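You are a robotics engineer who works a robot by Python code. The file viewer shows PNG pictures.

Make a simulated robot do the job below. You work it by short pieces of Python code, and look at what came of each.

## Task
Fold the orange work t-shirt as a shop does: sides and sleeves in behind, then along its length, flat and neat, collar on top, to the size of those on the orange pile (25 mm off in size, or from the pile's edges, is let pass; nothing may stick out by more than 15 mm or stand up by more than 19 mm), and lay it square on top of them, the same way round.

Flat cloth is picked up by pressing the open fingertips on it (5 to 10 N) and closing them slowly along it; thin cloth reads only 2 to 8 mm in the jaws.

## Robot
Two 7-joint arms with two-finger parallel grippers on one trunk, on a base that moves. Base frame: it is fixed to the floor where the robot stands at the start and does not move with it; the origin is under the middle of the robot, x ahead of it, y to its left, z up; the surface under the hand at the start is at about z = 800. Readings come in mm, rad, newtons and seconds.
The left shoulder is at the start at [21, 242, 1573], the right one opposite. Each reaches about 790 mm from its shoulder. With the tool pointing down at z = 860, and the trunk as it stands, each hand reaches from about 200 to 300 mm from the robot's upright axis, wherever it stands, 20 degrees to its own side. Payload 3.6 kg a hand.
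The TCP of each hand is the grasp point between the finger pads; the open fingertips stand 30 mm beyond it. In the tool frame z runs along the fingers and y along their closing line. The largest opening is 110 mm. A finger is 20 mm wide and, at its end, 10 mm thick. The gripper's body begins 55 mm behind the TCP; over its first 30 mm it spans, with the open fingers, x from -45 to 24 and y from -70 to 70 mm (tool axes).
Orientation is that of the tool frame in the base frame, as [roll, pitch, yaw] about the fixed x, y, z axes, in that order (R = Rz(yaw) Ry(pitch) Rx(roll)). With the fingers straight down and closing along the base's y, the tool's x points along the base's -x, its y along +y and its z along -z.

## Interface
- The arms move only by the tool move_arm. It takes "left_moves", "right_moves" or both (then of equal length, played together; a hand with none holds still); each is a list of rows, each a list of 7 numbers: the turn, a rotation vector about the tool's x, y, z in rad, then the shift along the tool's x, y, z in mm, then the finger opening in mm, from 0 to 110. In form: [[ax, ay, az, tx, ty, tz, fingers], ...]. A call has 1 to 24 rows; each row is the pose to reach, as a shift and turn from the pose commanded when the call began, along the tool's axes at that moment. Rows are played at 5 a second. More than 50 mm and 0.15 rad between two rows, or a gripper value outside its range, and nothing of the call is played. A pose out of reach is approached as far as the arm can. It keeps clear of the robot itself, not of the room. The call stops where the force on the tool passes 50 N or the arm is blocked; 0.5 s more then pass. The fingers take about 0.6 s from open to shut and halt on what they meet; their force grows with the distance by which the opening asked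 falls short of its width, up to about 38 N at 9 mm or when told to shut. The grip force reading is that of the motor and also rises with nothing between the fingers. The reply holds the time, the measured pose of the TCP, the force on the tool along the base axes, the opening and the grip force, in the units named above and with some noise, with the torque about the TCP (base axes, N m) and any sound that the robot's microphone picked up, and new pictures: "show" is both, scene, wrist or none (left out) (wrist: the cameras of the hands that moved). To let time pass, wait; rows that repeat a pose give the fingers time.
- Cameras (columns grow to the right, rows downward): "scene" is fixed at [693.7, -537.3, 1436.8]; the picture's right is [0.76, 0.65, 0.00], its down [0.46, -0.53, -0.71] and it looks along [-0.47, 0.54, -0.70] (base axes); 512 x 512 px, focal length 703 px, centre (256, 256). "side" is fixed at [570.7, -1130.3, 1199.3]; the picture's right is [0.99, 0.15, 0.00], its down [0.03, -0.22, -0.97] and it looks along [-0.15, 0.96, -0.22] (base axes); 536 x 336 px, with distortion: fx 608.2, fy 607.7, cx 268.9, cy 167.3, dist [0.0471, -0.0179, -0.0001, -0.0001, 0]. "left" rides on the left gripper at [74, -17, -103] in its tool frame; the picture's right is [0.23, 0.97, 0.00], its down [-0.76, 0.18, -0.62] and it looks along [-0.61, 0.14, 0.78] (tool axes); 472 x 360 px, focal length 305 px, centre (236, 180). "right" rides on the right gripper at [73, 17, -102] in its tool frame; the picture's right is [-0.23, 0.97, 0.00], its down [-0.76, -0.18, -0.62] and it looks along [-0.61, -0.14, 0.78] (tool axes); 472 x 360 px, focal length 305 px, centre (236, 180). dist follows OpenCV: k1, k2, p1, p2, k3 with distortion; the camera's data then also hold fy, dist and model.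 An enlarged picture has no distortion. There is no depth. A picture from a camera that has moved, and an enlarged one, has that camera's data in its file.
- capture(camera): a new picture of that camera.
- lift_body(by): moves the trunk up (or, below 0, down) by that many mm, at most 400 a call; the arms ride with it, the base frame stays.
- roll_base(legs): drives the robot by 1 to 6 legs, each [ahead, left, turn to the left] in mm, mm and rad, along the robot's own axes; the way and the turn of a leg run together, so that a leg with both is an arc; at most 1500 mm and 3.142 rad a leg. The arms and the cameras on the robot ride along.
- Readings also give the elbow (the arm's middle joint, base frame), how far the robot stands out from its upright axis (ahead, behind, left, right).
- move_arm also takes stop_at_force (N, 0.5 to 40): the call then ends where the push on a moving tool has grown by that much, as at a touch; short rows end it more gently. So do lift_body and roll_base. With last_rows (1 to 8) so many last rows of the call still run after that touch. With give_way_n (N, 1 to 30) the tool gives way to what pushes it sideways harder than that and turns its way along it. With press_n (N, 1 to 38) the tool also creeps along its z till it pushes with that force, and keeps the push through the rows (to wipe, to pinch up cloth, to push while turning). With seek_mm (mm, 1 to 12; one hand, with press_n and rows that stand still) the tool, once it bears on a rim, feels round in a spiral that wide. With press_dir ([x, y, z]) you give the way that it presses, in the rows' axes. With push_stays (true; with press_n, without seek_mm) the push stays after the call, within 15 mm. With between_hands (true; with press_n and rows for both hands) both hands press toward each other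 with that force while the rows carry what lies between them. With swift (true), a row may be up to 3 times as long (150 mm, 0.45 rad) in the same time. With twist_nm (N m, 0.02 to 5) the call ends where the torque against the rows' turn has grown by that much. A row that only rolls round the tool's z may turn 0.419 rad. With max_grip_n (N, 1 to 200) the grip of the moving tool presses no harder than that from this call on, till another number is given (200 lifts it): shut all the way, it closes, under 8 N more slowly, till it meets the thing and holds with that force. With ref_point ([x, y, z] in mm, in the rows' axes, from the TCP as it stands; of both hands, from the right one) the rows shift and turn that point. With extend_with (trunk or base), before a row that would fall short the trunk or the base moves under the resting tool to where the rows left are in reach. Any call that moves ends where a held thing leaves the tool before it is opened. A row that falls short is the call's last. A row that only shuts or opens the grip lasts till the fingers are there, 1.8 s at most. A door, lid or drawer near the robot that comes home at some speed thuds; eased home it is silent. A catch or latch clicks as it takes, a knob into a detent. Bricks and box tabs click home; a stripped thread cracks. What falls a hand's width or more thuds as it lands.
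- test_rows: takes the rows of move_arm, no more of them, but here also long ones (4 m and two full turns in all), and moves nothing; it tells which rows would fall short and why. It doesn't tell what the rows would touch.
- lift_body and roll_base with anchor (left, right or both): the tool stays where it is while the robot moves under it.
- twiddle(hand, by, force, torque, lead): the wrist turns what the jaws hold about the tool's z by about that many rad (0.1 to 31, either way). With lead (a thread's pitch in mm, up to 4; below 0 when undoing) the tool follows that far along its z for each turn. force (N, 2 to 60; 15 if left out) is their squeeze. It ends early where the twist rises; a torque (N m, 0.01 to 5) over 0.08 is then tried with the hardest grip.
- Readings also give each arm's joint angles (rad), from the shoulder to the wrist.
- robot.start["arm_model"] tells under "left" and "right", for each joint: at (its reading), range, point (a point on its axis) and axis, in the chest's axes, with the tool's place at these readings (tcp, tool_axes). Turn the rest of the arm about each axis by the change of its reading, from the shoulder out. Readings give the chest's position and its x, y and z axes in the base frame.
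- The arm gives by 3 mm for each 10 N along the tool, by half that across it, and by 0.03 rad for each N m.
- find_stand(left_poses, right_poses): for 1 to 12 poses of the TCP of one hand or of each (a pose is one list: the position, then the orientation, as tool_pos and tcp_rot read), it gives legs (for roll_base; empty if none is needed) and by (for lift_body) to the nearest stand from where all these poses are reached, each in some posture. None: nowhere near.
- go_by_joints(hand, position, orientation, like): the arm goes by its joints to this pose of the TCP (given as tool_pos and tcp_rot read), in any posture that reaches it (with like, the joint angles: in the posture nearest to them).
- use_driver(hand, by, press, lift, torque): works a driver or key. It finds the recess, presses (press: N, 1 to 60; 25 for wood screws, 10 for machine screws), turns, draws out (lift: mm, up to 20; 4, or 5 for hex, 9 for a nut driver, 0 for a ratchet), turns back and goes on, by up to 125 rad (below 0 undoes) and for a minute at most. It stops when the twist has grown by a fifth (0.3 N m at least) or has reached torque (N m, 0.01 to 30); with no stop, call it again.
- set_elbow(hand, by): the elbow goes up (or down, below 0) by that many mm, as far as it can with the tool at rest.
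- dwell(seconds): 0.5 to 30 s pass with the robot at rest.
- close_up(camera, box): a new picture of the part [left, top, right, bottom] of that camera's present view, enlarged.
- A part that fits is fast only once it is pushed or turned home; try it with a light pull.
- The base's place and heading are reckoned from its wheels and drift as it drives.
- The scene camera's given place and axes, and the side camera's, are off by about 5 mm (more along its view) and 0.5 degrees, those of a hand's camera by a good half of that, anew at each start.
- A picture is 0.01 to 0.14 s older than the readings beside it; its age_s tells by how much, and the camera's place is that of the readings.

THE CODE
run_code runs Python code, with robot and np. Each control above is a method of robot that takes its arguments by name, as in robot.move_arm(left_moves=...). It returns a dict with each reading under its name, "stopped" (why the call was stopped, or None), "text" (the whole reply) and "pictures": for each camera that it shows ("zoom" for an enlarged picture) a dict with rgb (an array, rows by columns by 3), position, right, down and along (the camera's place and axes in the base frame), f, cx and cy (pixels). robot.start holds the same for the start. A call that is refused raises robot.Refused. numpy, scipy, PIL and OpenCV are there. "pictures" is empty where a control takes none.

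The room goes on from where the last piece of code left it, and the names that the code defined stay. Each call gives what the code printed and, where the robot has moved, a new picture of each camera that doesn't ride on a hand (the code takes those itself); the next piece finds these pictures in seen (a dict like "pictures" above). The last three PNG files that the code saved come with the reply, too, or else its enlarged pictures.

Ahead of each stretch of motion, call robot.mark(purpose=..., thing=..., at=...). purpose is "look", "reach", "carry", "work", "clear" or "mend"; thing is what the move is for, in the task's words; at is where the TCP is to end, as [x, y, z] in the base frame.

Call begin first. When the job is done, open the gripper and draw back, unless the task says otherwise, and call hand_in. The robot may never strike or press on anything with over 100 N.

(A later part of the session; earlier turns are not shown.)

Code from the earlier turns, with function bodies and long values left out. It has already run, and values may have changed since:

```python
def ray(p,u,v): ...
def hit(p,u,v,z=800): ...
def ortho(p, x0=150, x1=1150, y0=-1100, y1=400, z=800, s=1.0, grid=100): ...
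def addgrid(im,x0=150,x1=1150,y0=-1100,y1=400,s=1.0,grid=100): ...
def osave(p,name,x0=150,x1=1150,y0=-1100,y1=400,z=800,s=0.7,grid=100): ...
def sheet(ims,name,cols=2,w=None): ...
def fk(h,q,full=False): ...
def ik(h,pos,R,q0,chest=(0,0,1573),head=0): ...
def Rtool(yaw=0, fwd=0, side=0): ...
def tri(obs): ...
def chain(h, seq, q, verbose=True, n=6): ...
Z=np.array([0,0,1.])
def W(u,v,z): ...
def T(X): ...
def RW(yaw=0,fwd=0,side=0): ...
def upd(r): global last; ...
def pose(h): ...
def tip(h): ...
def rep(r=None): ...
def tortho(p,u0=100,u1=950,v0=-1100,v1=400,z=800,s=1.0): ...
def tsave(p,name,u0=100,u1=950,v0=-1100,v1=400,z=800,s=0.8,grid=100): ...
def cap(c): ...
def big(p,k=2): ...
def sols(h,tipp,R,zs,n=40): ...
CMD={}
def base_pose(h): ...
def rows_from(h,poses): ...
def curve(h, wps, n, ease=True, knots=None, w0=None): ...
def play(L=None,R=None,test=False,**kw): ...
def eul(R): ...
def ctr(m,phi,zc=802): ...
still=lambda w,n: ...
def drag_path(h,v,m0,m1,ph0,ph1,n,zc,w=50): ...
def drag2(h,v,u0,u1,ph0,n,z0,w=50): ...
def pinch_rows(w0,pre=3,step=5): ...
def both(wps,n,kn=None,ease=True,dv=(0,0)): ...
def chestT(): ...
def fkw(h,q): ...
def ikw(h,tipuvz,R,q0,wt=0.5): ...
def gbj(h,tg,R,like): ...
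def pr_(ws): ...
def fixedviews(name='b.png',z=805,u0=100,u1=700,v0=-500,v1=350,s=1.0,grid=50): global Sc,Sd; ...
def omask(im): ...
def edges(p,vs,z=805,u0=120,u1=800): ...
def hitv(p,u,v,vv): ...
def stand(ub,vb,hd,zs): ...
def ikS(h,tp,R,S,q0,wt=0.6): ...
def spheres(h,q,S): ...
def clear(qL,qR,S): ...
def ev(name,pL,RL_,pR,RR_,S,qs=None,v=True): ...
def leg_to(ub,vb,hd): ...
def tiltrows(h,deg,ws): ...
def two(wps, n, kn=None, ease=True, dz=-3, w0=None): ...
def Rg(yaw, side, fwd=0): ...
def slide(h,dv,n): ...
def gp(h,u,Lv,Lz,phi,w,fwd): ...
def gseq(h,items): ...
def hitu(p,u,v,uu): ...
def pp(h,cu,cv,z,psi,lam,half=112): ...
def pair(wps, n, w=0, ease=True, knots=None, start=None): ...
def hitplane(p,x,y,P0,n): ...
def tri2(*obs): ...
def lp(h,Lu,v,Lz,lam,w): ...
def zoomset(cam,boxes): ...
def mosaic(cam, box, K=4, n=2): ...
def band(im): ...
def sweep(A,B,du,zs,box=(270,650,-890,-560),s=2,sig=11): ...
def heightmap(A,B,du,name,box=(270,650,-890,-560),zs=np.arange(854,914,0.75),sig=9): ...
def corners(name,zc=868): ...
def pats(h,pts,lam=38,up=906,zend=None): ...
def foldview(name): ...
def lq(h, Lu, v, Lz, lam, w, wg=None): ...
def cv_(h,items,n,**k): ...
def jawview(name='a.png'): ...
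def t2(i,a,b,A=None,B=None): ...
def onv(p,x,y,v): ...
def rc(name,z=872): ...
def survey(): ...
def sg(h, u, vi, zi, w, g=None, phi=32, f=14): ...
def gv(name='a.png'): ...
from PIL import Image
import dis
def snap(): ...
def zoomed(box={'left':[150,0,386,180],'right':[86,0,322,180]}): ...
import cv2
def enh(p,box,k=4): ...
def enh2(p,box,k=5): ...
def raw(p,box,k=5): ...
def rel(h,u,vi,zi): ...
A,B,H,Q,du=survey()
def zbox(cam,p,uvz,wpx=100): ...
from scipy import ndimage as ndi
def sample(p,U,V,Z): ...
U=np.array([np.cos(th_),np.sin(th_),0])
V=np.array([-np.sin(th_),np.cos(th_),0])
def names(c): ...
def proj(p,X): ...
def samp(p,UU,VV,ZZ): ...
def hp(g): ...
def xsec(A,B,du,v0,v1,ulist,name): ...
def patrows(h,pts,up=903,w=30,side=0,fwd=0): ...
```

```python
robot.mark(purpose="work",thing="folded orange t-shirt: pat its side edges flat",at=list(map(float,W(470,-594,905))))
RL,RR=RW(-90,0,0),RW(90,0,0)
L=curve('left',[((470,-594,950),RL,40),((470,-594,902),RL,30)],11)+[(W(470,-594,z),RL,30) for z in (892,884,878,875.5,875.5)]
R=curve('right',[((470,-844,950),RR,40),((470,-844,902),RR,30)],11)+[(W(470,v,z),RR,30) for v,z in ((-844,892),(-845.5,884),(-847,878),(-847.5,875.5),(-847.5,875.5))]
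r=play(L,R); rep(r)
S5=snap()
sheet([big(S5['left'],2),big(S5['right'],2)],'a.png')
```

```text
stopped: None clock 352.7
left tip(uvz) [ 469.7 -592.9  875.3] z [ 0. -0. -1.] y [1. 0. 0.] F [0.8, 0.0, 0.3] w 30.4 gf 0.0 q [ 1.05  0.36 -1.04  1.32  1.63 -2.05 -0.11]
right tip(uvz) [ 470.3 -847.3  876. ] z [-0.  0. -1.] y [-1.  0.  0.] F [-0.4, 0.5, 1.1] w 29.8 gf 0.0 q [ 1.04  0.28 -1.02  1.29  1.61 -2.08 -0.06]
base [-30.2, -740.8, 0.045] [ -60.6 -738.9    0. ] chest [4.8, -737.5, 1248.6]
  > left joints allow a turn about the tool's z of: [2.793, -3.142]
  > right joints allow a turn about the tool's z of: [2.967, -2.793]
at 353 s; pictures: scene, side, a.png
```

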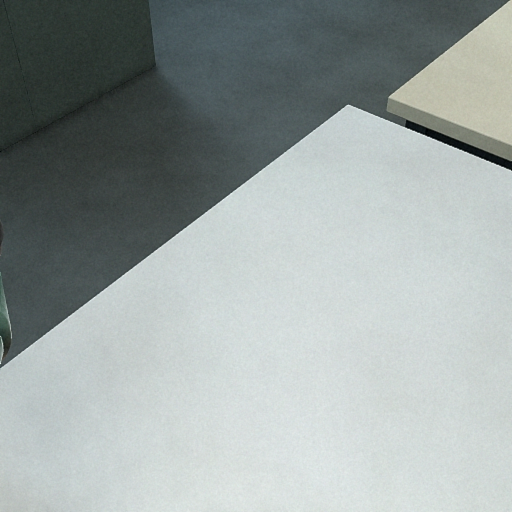

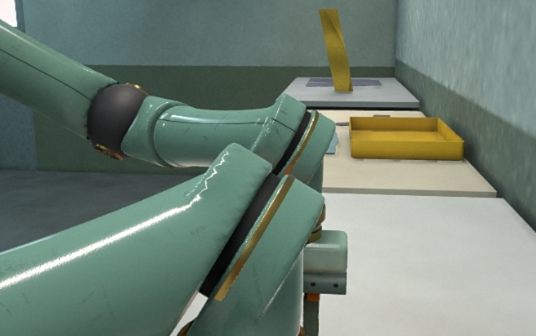

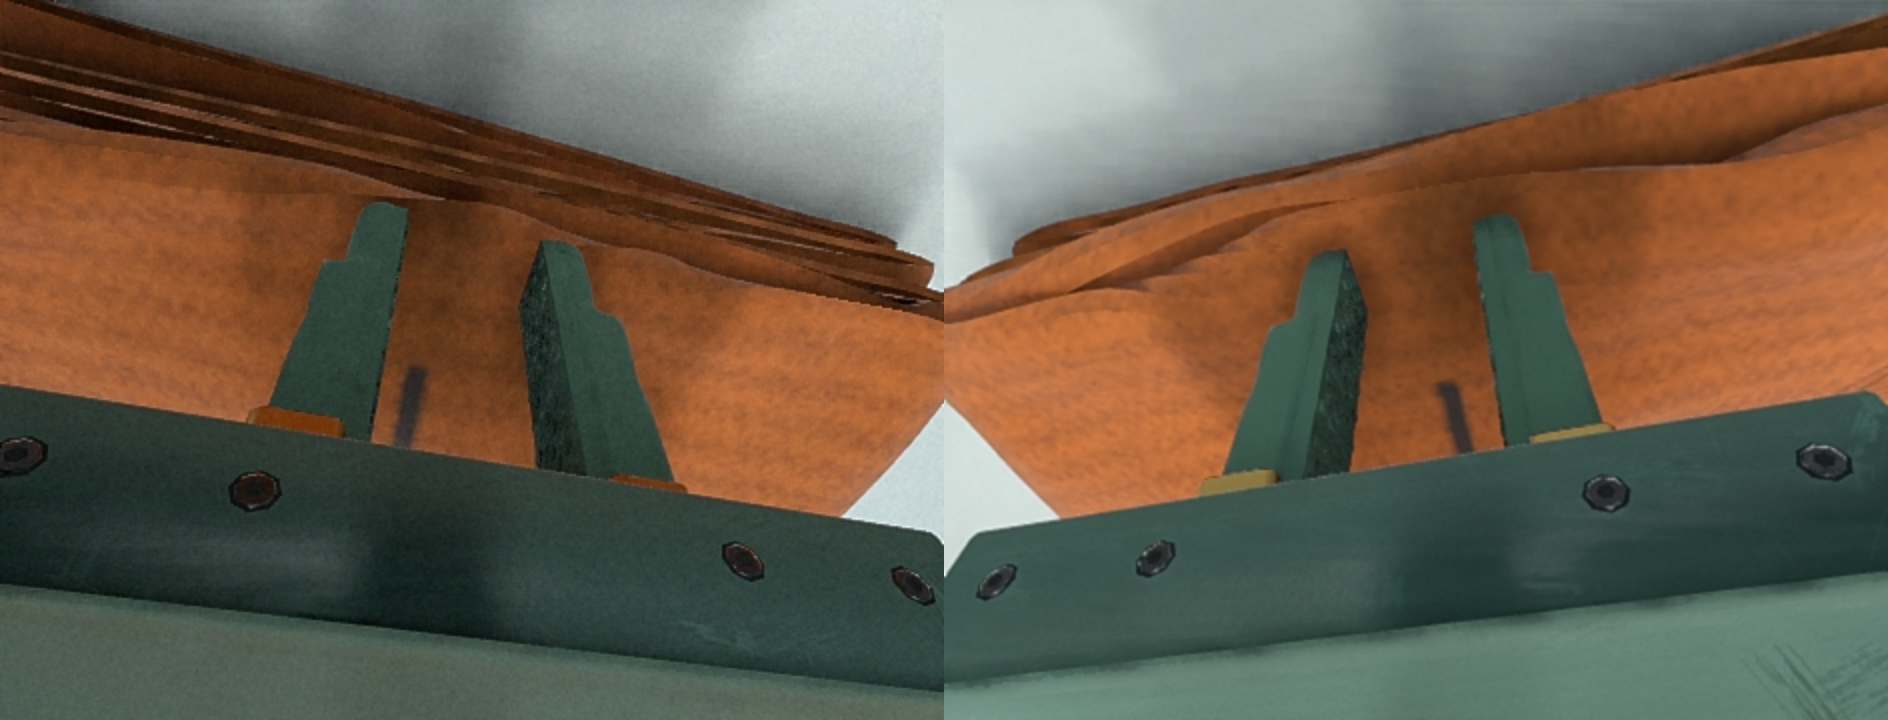

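```python
rows=[[0,0,0,0,0,0,30]]*5
r=robot.move_arm(left_moves=rows,right_moves=rows,press_n=5); upd(r); CMD.clear(); rep(r)
S5=snap()
sheet([big(S5['left'],2),big(S5['right'],2)],'a.png')
```

```text
stopped: None clock 354.2
left tip(uvz) [ 469.7 -593.7  870.2] z [ 0. -0. -1.] y [1. 0. 0.] F [0.3, -0.1, 2.4] w 30.4 gf 0.2 q [ 1.04  0.35 -1.04  1.31  1.62 -2.03 -0.12]
right tip(uvz) [ 470.  -847.2  872.3] z [-0.  0. -1.] y [-1. -0.  0.] F [-0.7, 0.1, 2.3] w 29.8 gf 0.1 q [ 1.04  0.28 -1.02  1.28  1.6  -2.07 -0.07]
base [-30.2, -740.8, 0.045] [ -60.6 -738.9    0. ] chest [4.4, -737.7, 1248.6]
  > left joints allow a turn about the tool's z of: [2.793, -3.142]
  > right joints allow a turn about the tool's z of: [2.967, -2.793]
at 354 s; pictures: scene, side, a.png
```

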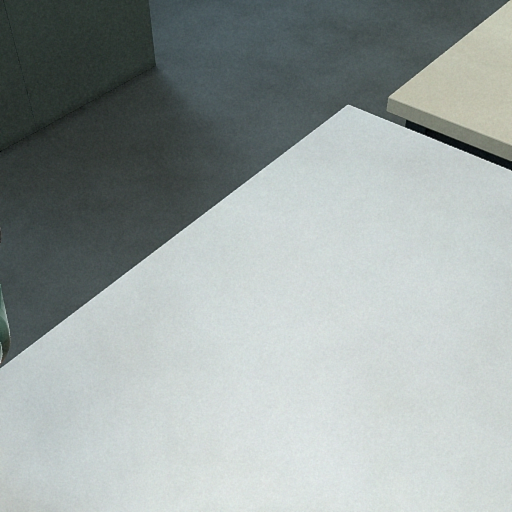

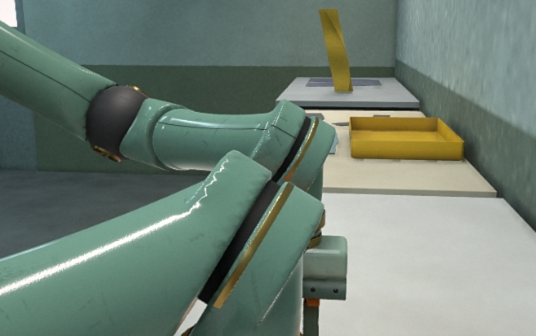

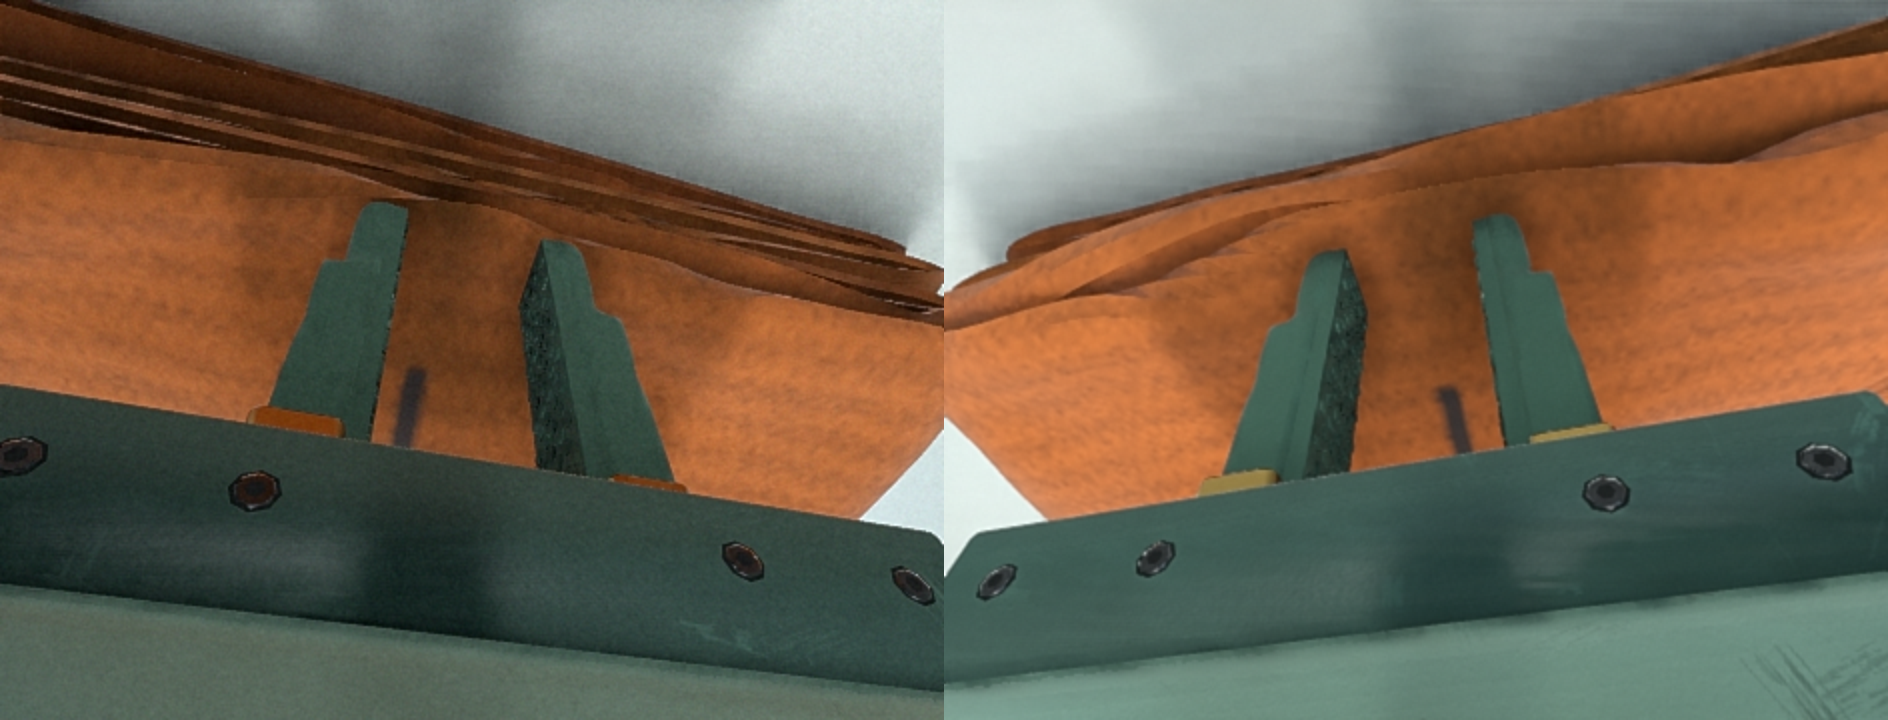

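```python
def patseq(h,pts,up=899,start=None):
    s=1 if h=='left' else -1
    Rm=RW(-90*s,0,0); P=[]
    cur=T(tip(h)) if start is None else np.array(start[:3],float)
    w0=30 if start is None else start[3]
    for (u,v,z,dv,w) in pts:
        P+=[(W(cur[0],cur[1],up-9),Rm,w0),
            (W(cur[0]*0.7+u*0.3,cur[1]*0.7+v*0.3,up+2),Rm,w),
            (W(cur[0]*0.15+u*0.85,cur[1]*0.15+v*0.85,up+2),Rm,w),
            (W(u,v,up-8),Rm,w),(W(u,v+dv*0.6,z+8),Rm,w),(W(u,v+dv,z),Rm,w),(W(u,v+dv,z),Rm,w)]
        cur=np.array([u,v+dv,z]); w0=w
    return P,(cur[0],cur[1],cur[2],w0)
PL=[(470,-646,868.5,0,30),(550,-652,868.5,0,50),(530,-596,868.5,0,30)]
PR=[(410,-845,870.5,-3,30),(490,-849,870.5,-1,30),(530,-845,870.5,-2,30)]
L1,eL=patseq('left',PL); R1,eR=patseq('right',PR)
play(L1,R1,test=True)
PL2=[(490,-595,868.5,0,30),(430,-596,868.5,0,30)]
PR2=[(548,-786,869.5,0,50),(490,-781,869.5,0,30)]
L2,eL2=patseq('left',PL2,start=eL); R2,eR2=patseq('right',PR2,start=eR)
play(L2,R2,test=True)
```

```text
every row is in reach
right hand would fall short: row 6, 7 (row 6: the arm is stretched; short by 6.0 mm and 0.0 rad; another posture of the arm reaches the last pose; with extend_with the robot looks for a place from which the rows are in reach)
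at 354 s; pictures: scene, side
```

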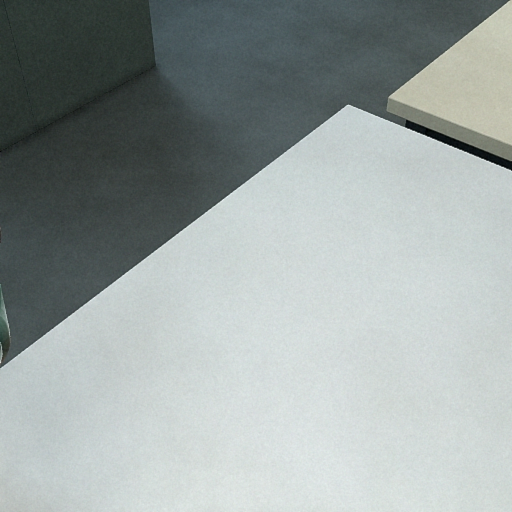

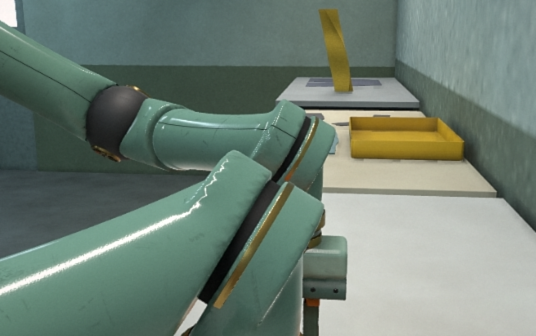

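```python
robot.mark(purpose="work",thing="folded orange t-shirt: pat it flat",at=list(map(float,W(530,-596,899))))
r=play(L1,R1); rep(r)
PL2=[(490,-595,868.5,0,30),(430,-596,868.5,0,30)]
PR2=[(528,-785,869.5,0,90),(520,-782,869.5,0,30)]
L2,eL2=patseq('left',PL2,start=eL); R2,eR2=patseq('right',PR2,start=eR)
play(L2,R2,test=True)
S5=snap()
sheet([big(S5['left'],2),big(S5['right'],2)],'a.png')
```

```text
stopped: None clock 358.7
left tip(uvz) [ 530.1 -595.8  868.4] z [-0.  0. -1.] y [ 1. -0. -0.] F [1.6, 0.5, 3.5] w 30.0 gf 0.1 q [ 1.16  0.16 -0.99  0.85  1.49 -1.91 -0.42]
right tip(uvz) [ 529.5 -846.9  870.9] z [ 0. -0. -1.] y [-1. -0. -0.] F [-0.2, 0.2, 3.7] w 29.8 gf 0.1 q [ 1.16  0.11 -0.99  0.83  1.48 -1.92 -0.37]
base [-30.2, -740.8, 0.045] [ -60.6 -738.9    0. ] chest [4.2, -737.7, 1249.1]
  > left joints allow a turn about the tool's z of: [2.443, -3.316]
  > right joints allow a turn about the tool's z of: [3.316, -2.618]
every row is in reach
at 359 s; pictures: scene, side, a.png
```

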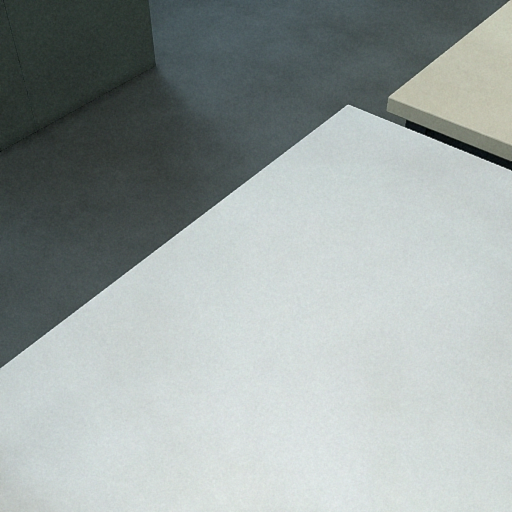

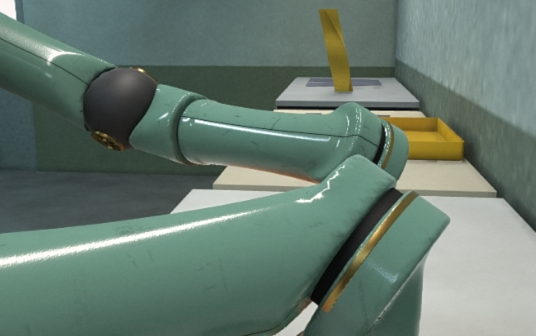

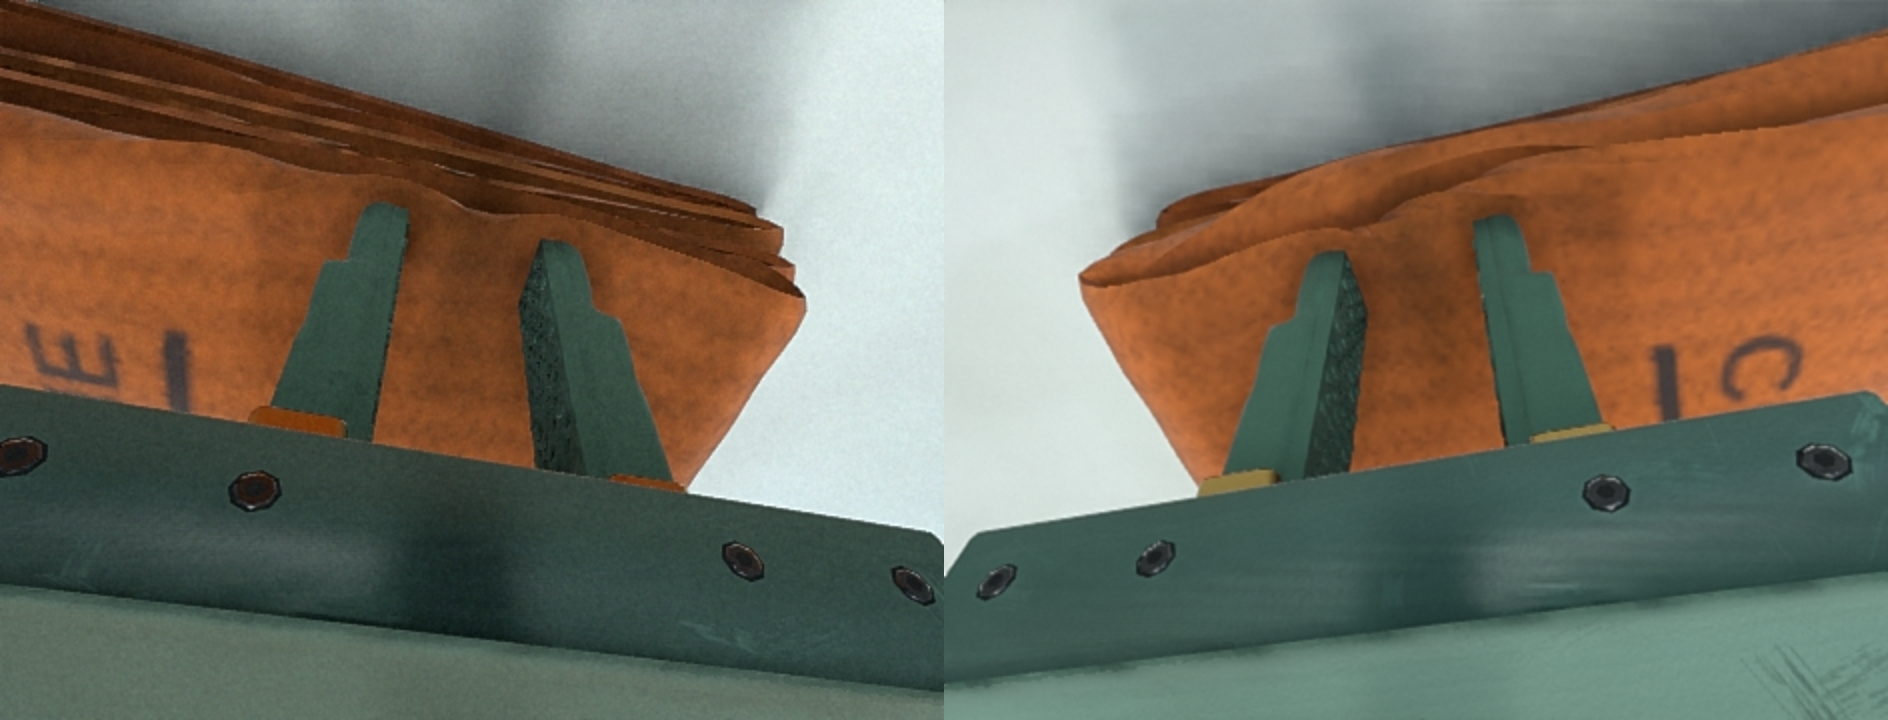

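```python
r=play(L2,R2); rep(r)
robot.mark(purpose="clear",thing="folded orange t-shirt",at=list(map(float,W(425,-555,1182))))
L=curve('left',[((430,-596,915),RL,30),((425,-555,1152),RW(-90,8,0),110)],12)
R=curve('right',[((520,-782,915),RR,30),((425,-888,1152),RW(90,8,0),110)],12)
r=play(L,R); rep(r)
A,B,H,Q,du=survey()
```

```text
stopped: None clock 361.7
left tip(uvz) [ 430.3 -595.4  869.3] z [-0.01  0.   -1.  ] y [ 1.   -0.   -0.01] F [1.0, 0.0, 3.4] w 30.0 gf 0.1 q [ 0.97  0.42 -1.04  1.51  1.65 -2.11  0.02]
right tip(uvz) [ 519.6 -781.8  869.3] z [ 0. -0. -1.] y [-1.  0. -0.] F [-0.4, 0.2, 3.1] w 30.2 gf 0.0 q [ 1.18 -0.05 -1.    0.73  1.42 -1.88 -0.32]
base [-30.2, -740.8, 0.045] [ -60.6 -738.9    0. ] chest [4.4, -737.8, 1249.1]
  > left joints allow a turn about the tool's z of: [2.967, -2.967]
  > right joints allow a turn about the tool's z of: [3.316, -2.618]
stopped: None clock 365.2
left tip(uvz) [ 424.6 -556.4 1151.4] z [ 0.13  0.   -0.99] y [ 0.99 -0.    0.13] F [1.1, 0.3, -0.6] w 110.0 gf 0.1 q [ 1.68  0.65 -1.19  1.77  2.46 -2.42  0.45]
right tip(uvz) [ 425.  -887.1 1150.9] z [ 0.14 -0.01 -0.99] y [-0.99  0.   -0.14] F [-0.3, -0.2, 0.1] w 110.0 gf 0.1 q [ 1.71  0.59 -1.23  1.76  2.45 -2.4   0.5 ]
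base [-30.2, -740.8, 0.045] [ -60.6 -738.9    0. ] chest [5.0, -737.7, 1248.6]
  > left joints allow a turn about the tool's z of: [3.665, -3.491]
  > right joints allow a turn about the tool's z of: [3.491, -3.84]
{3.5: 0.631243109703064, 4: 0.6951066255569458, 4.5: 0.735571026802063, 5: 0.7407797574996948, 5.5: 0.7077655792236328, 6: 0.6464071869850159}
at 365 s; pictures: scene, side, a.png, b.png, c.png
```

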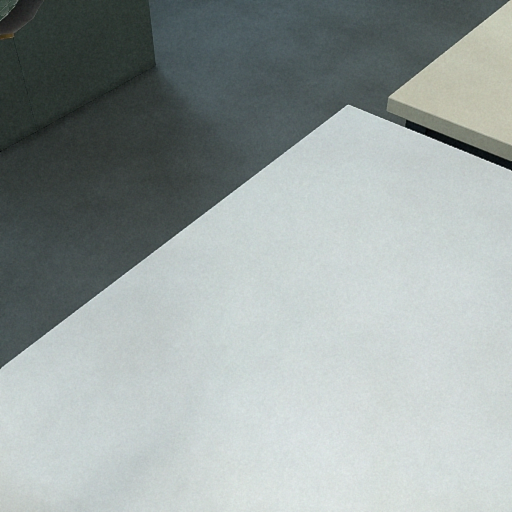

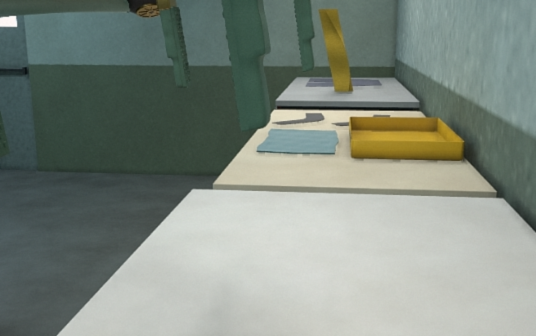

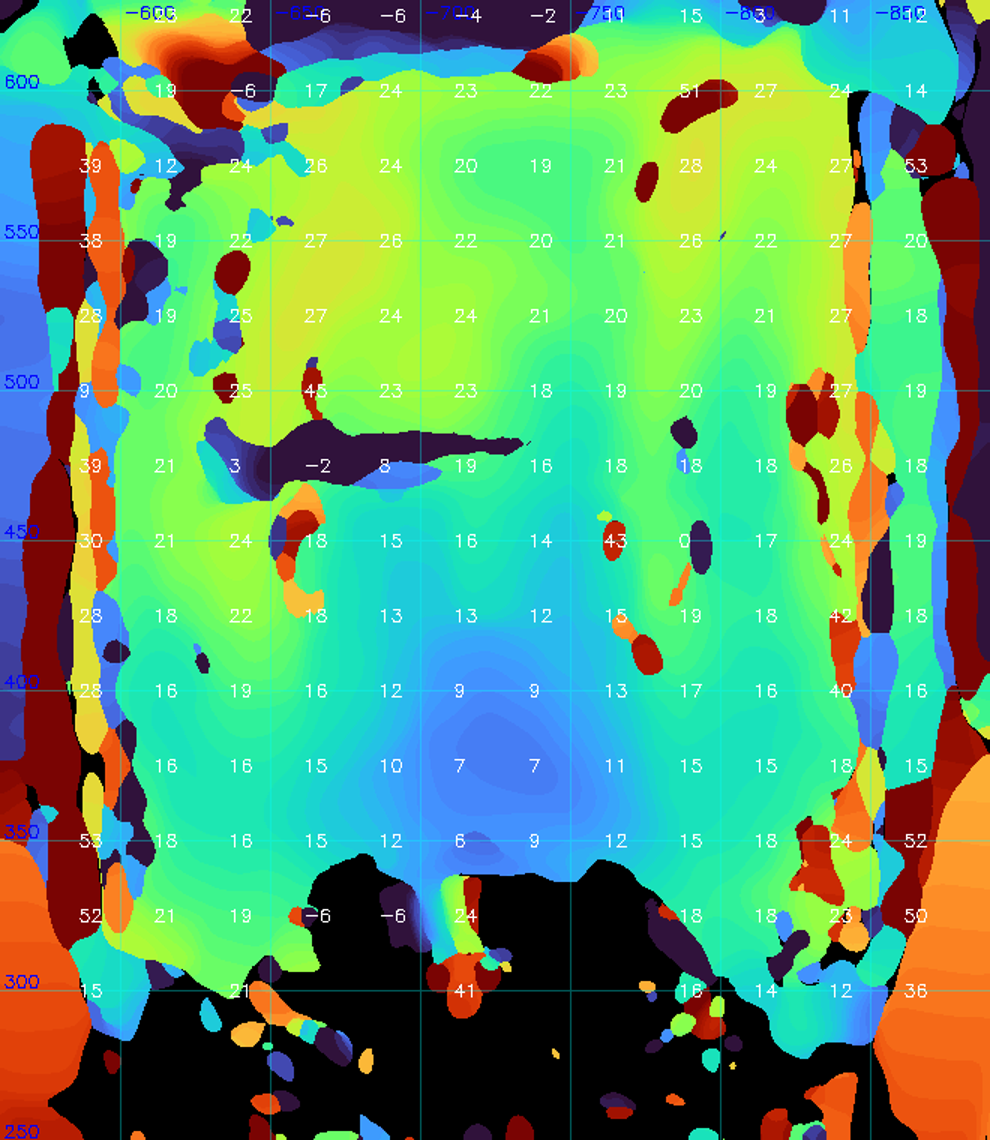

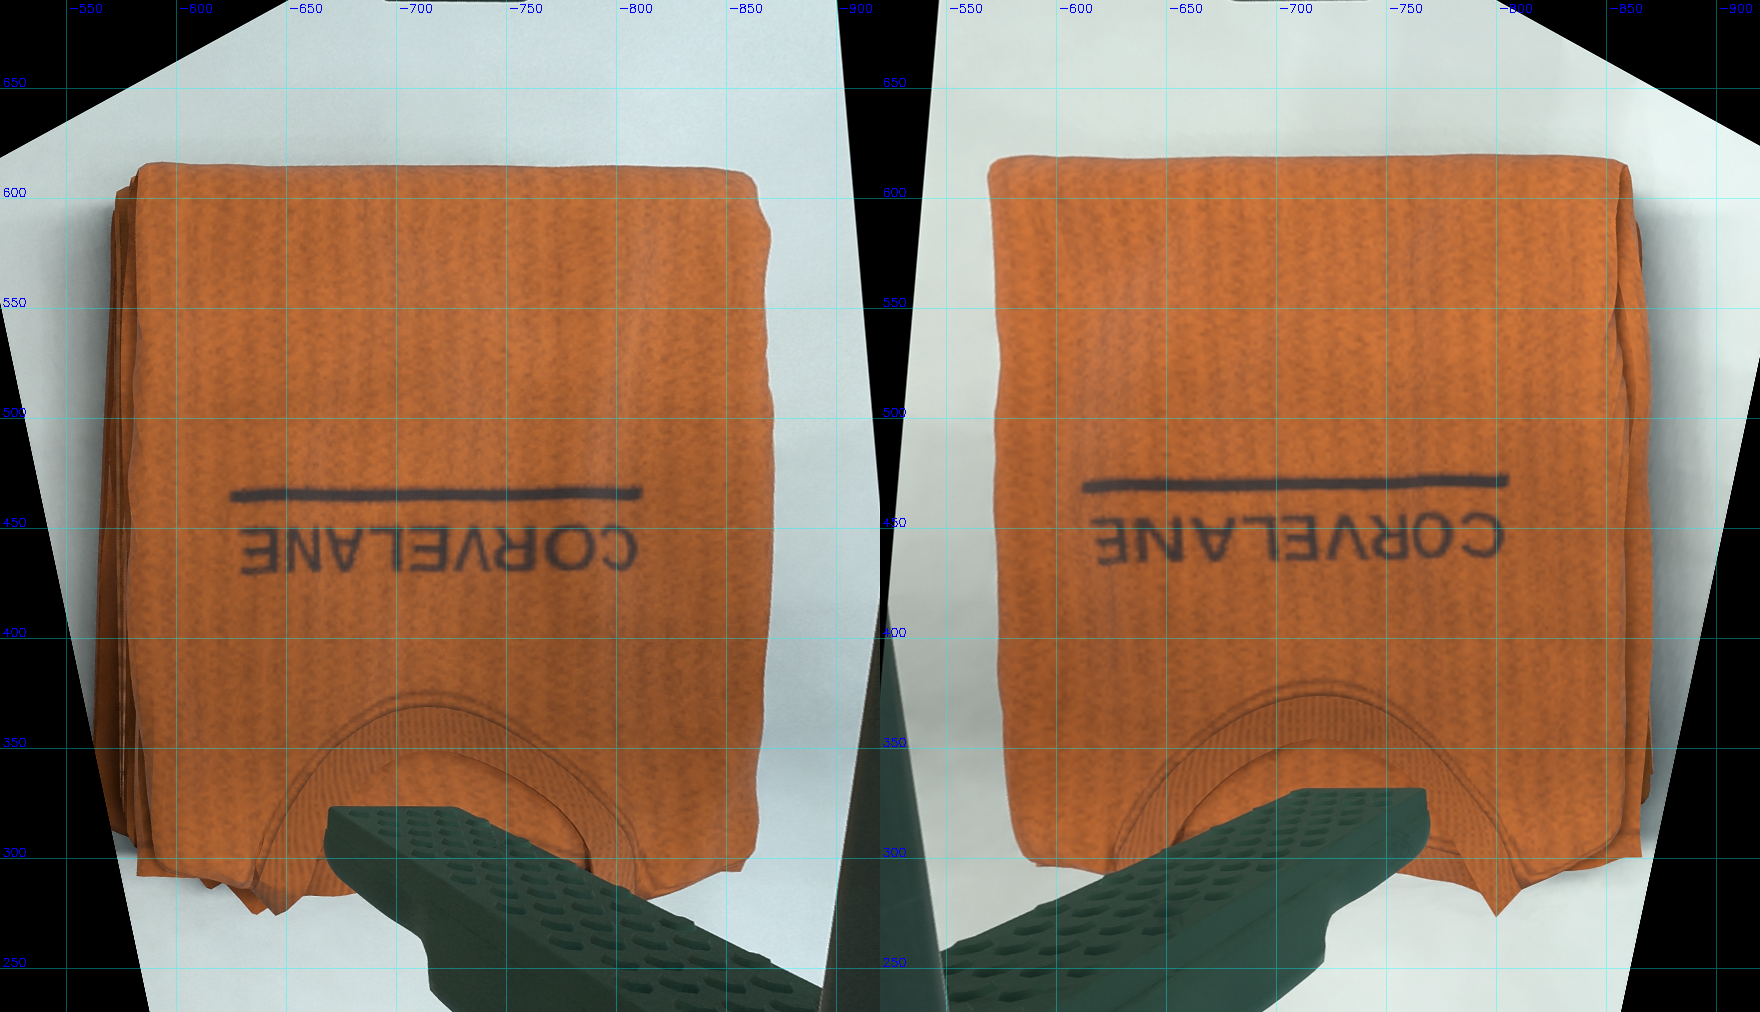

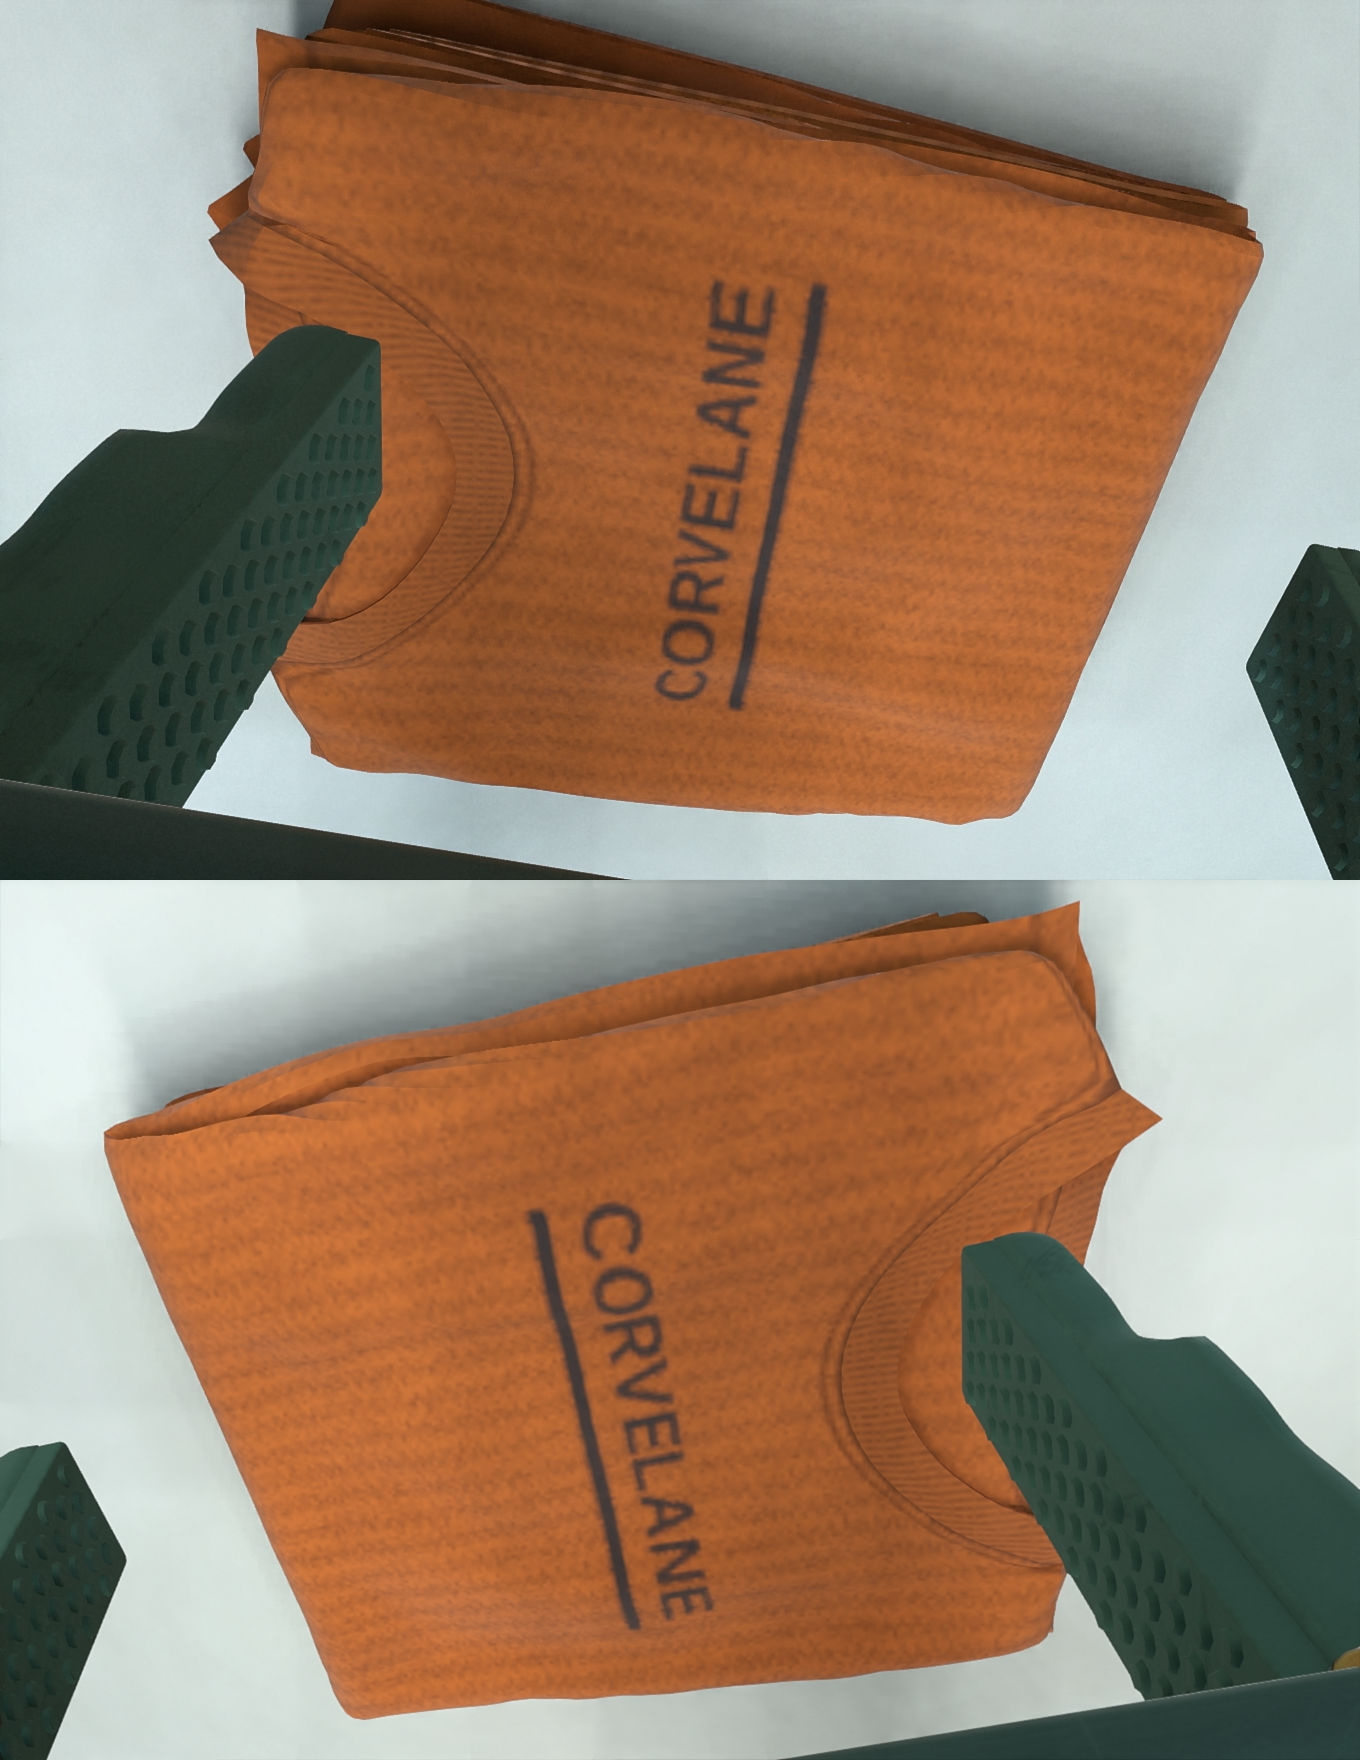

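```python
xsec(A,B,du,-890,-740,(315,370,420,470,510,550,580,600),'a.png')
xsec(A,B,du,-710,-560,(315,370,420,470,510,550,580,600),'b.png')
```

```text
1 {1: np.float32(0.72554255), -1: np.float32(0.5342764)}
1 {1: np.float32(0.689101), -1: np.float32(0.50251526)}
at 365 s; pictures: a.png, b.png
```

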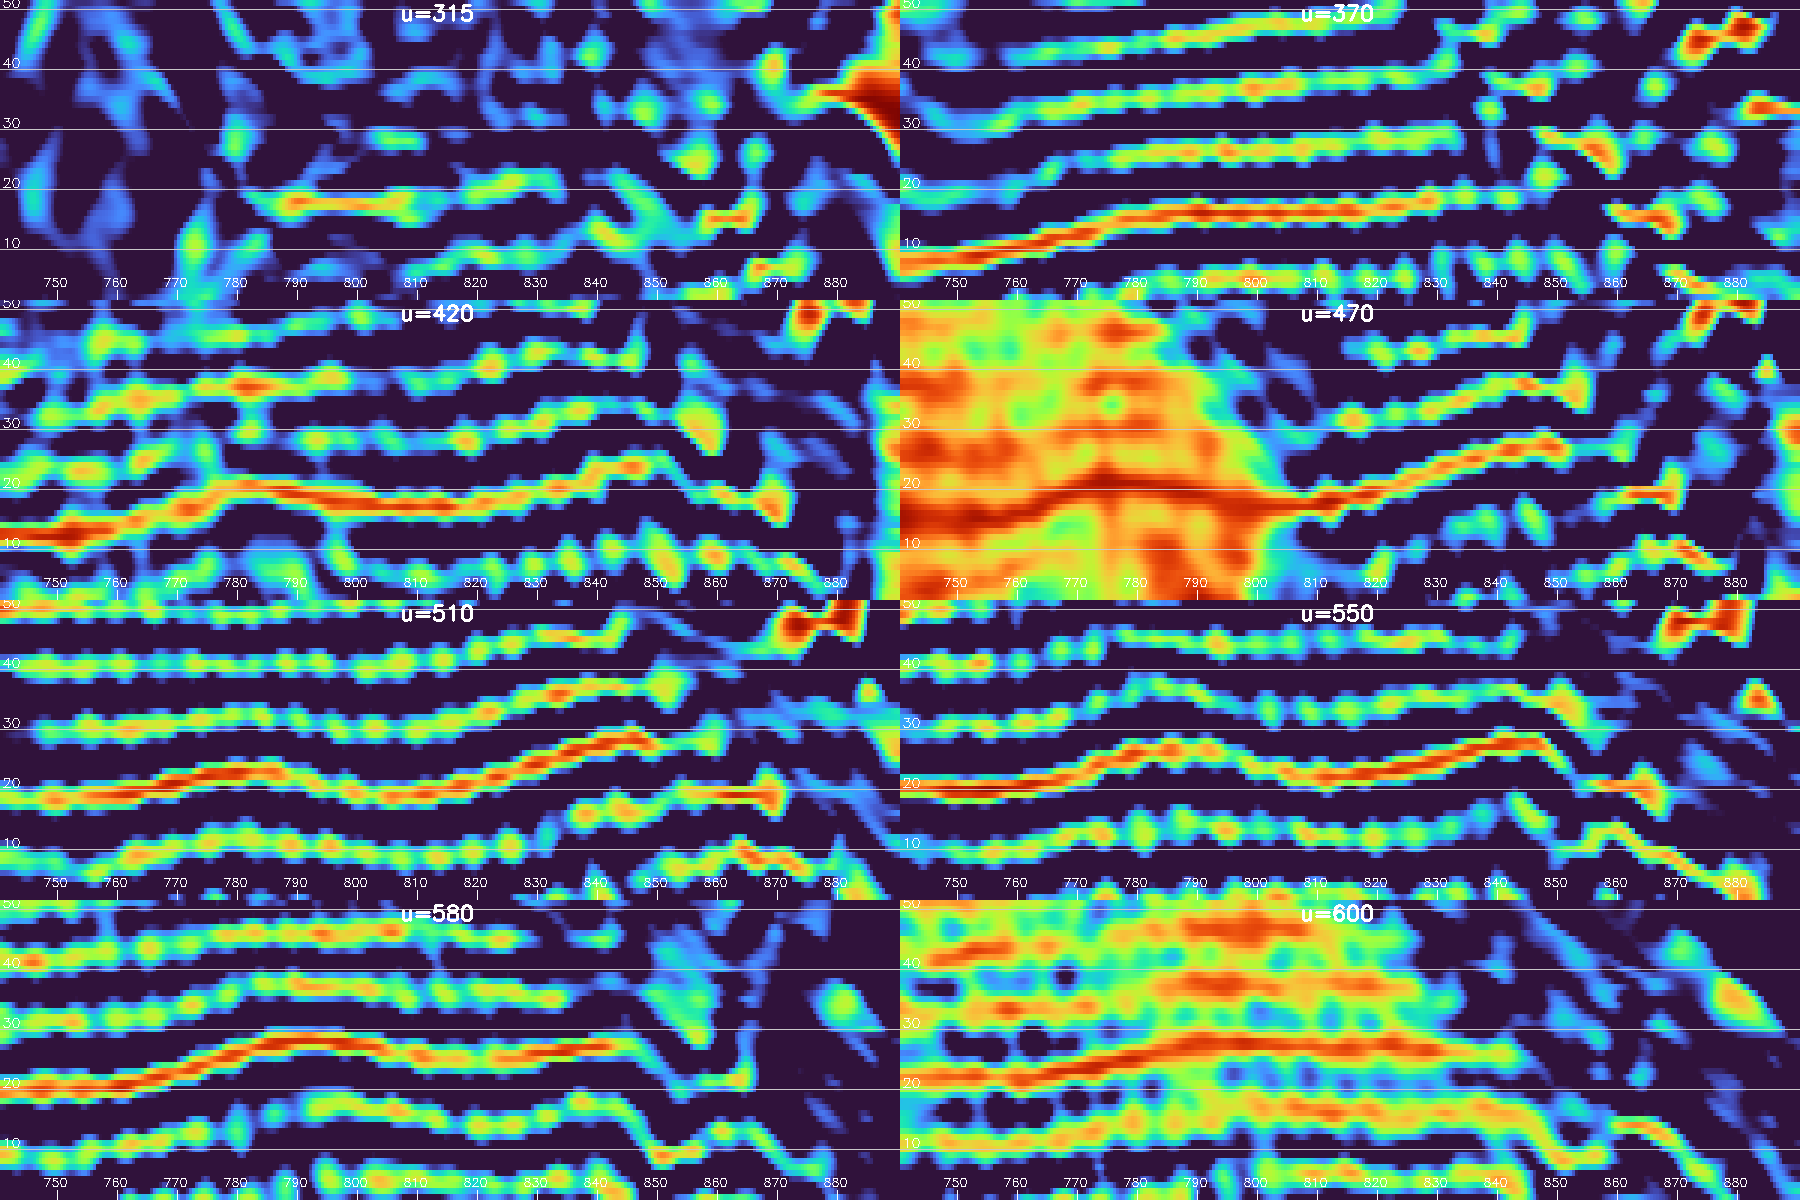

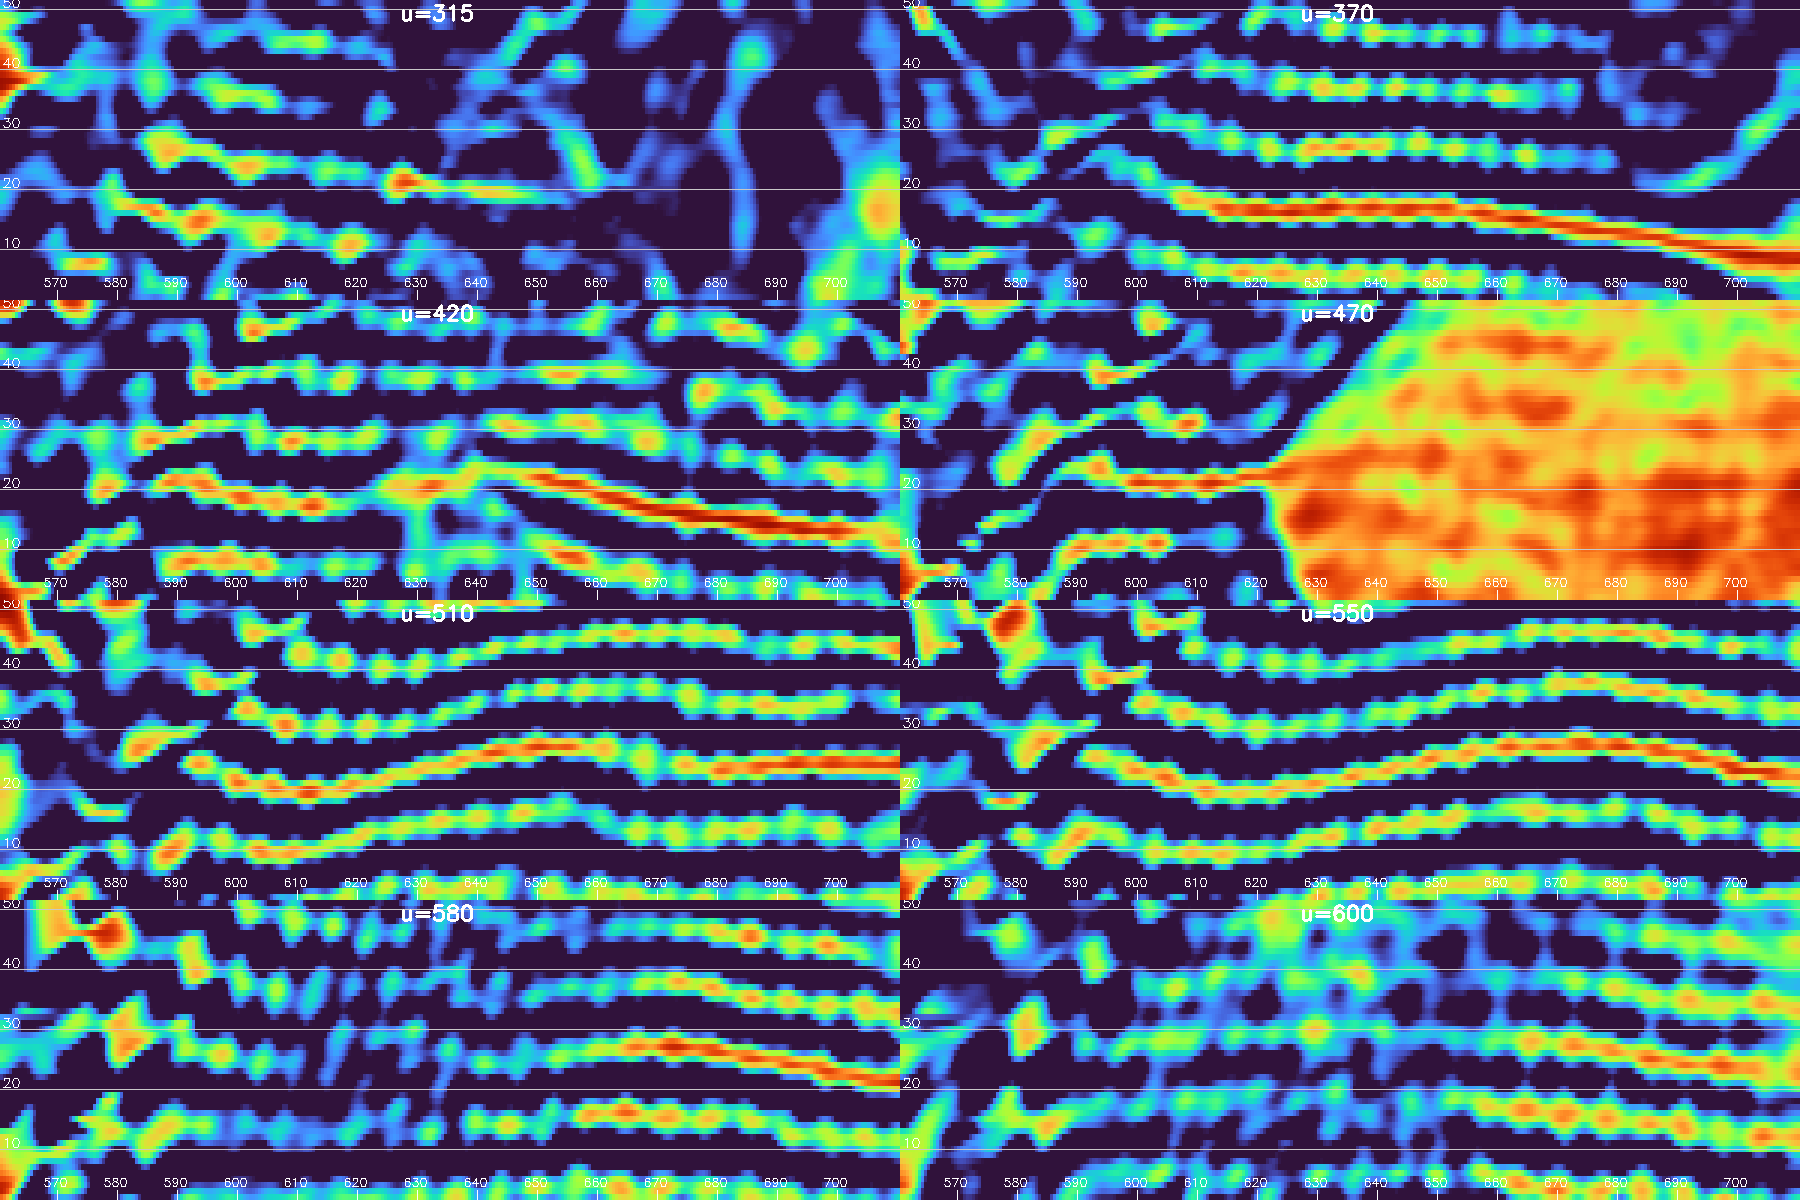

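Request:
hand_in()

```text
Handed in.
```

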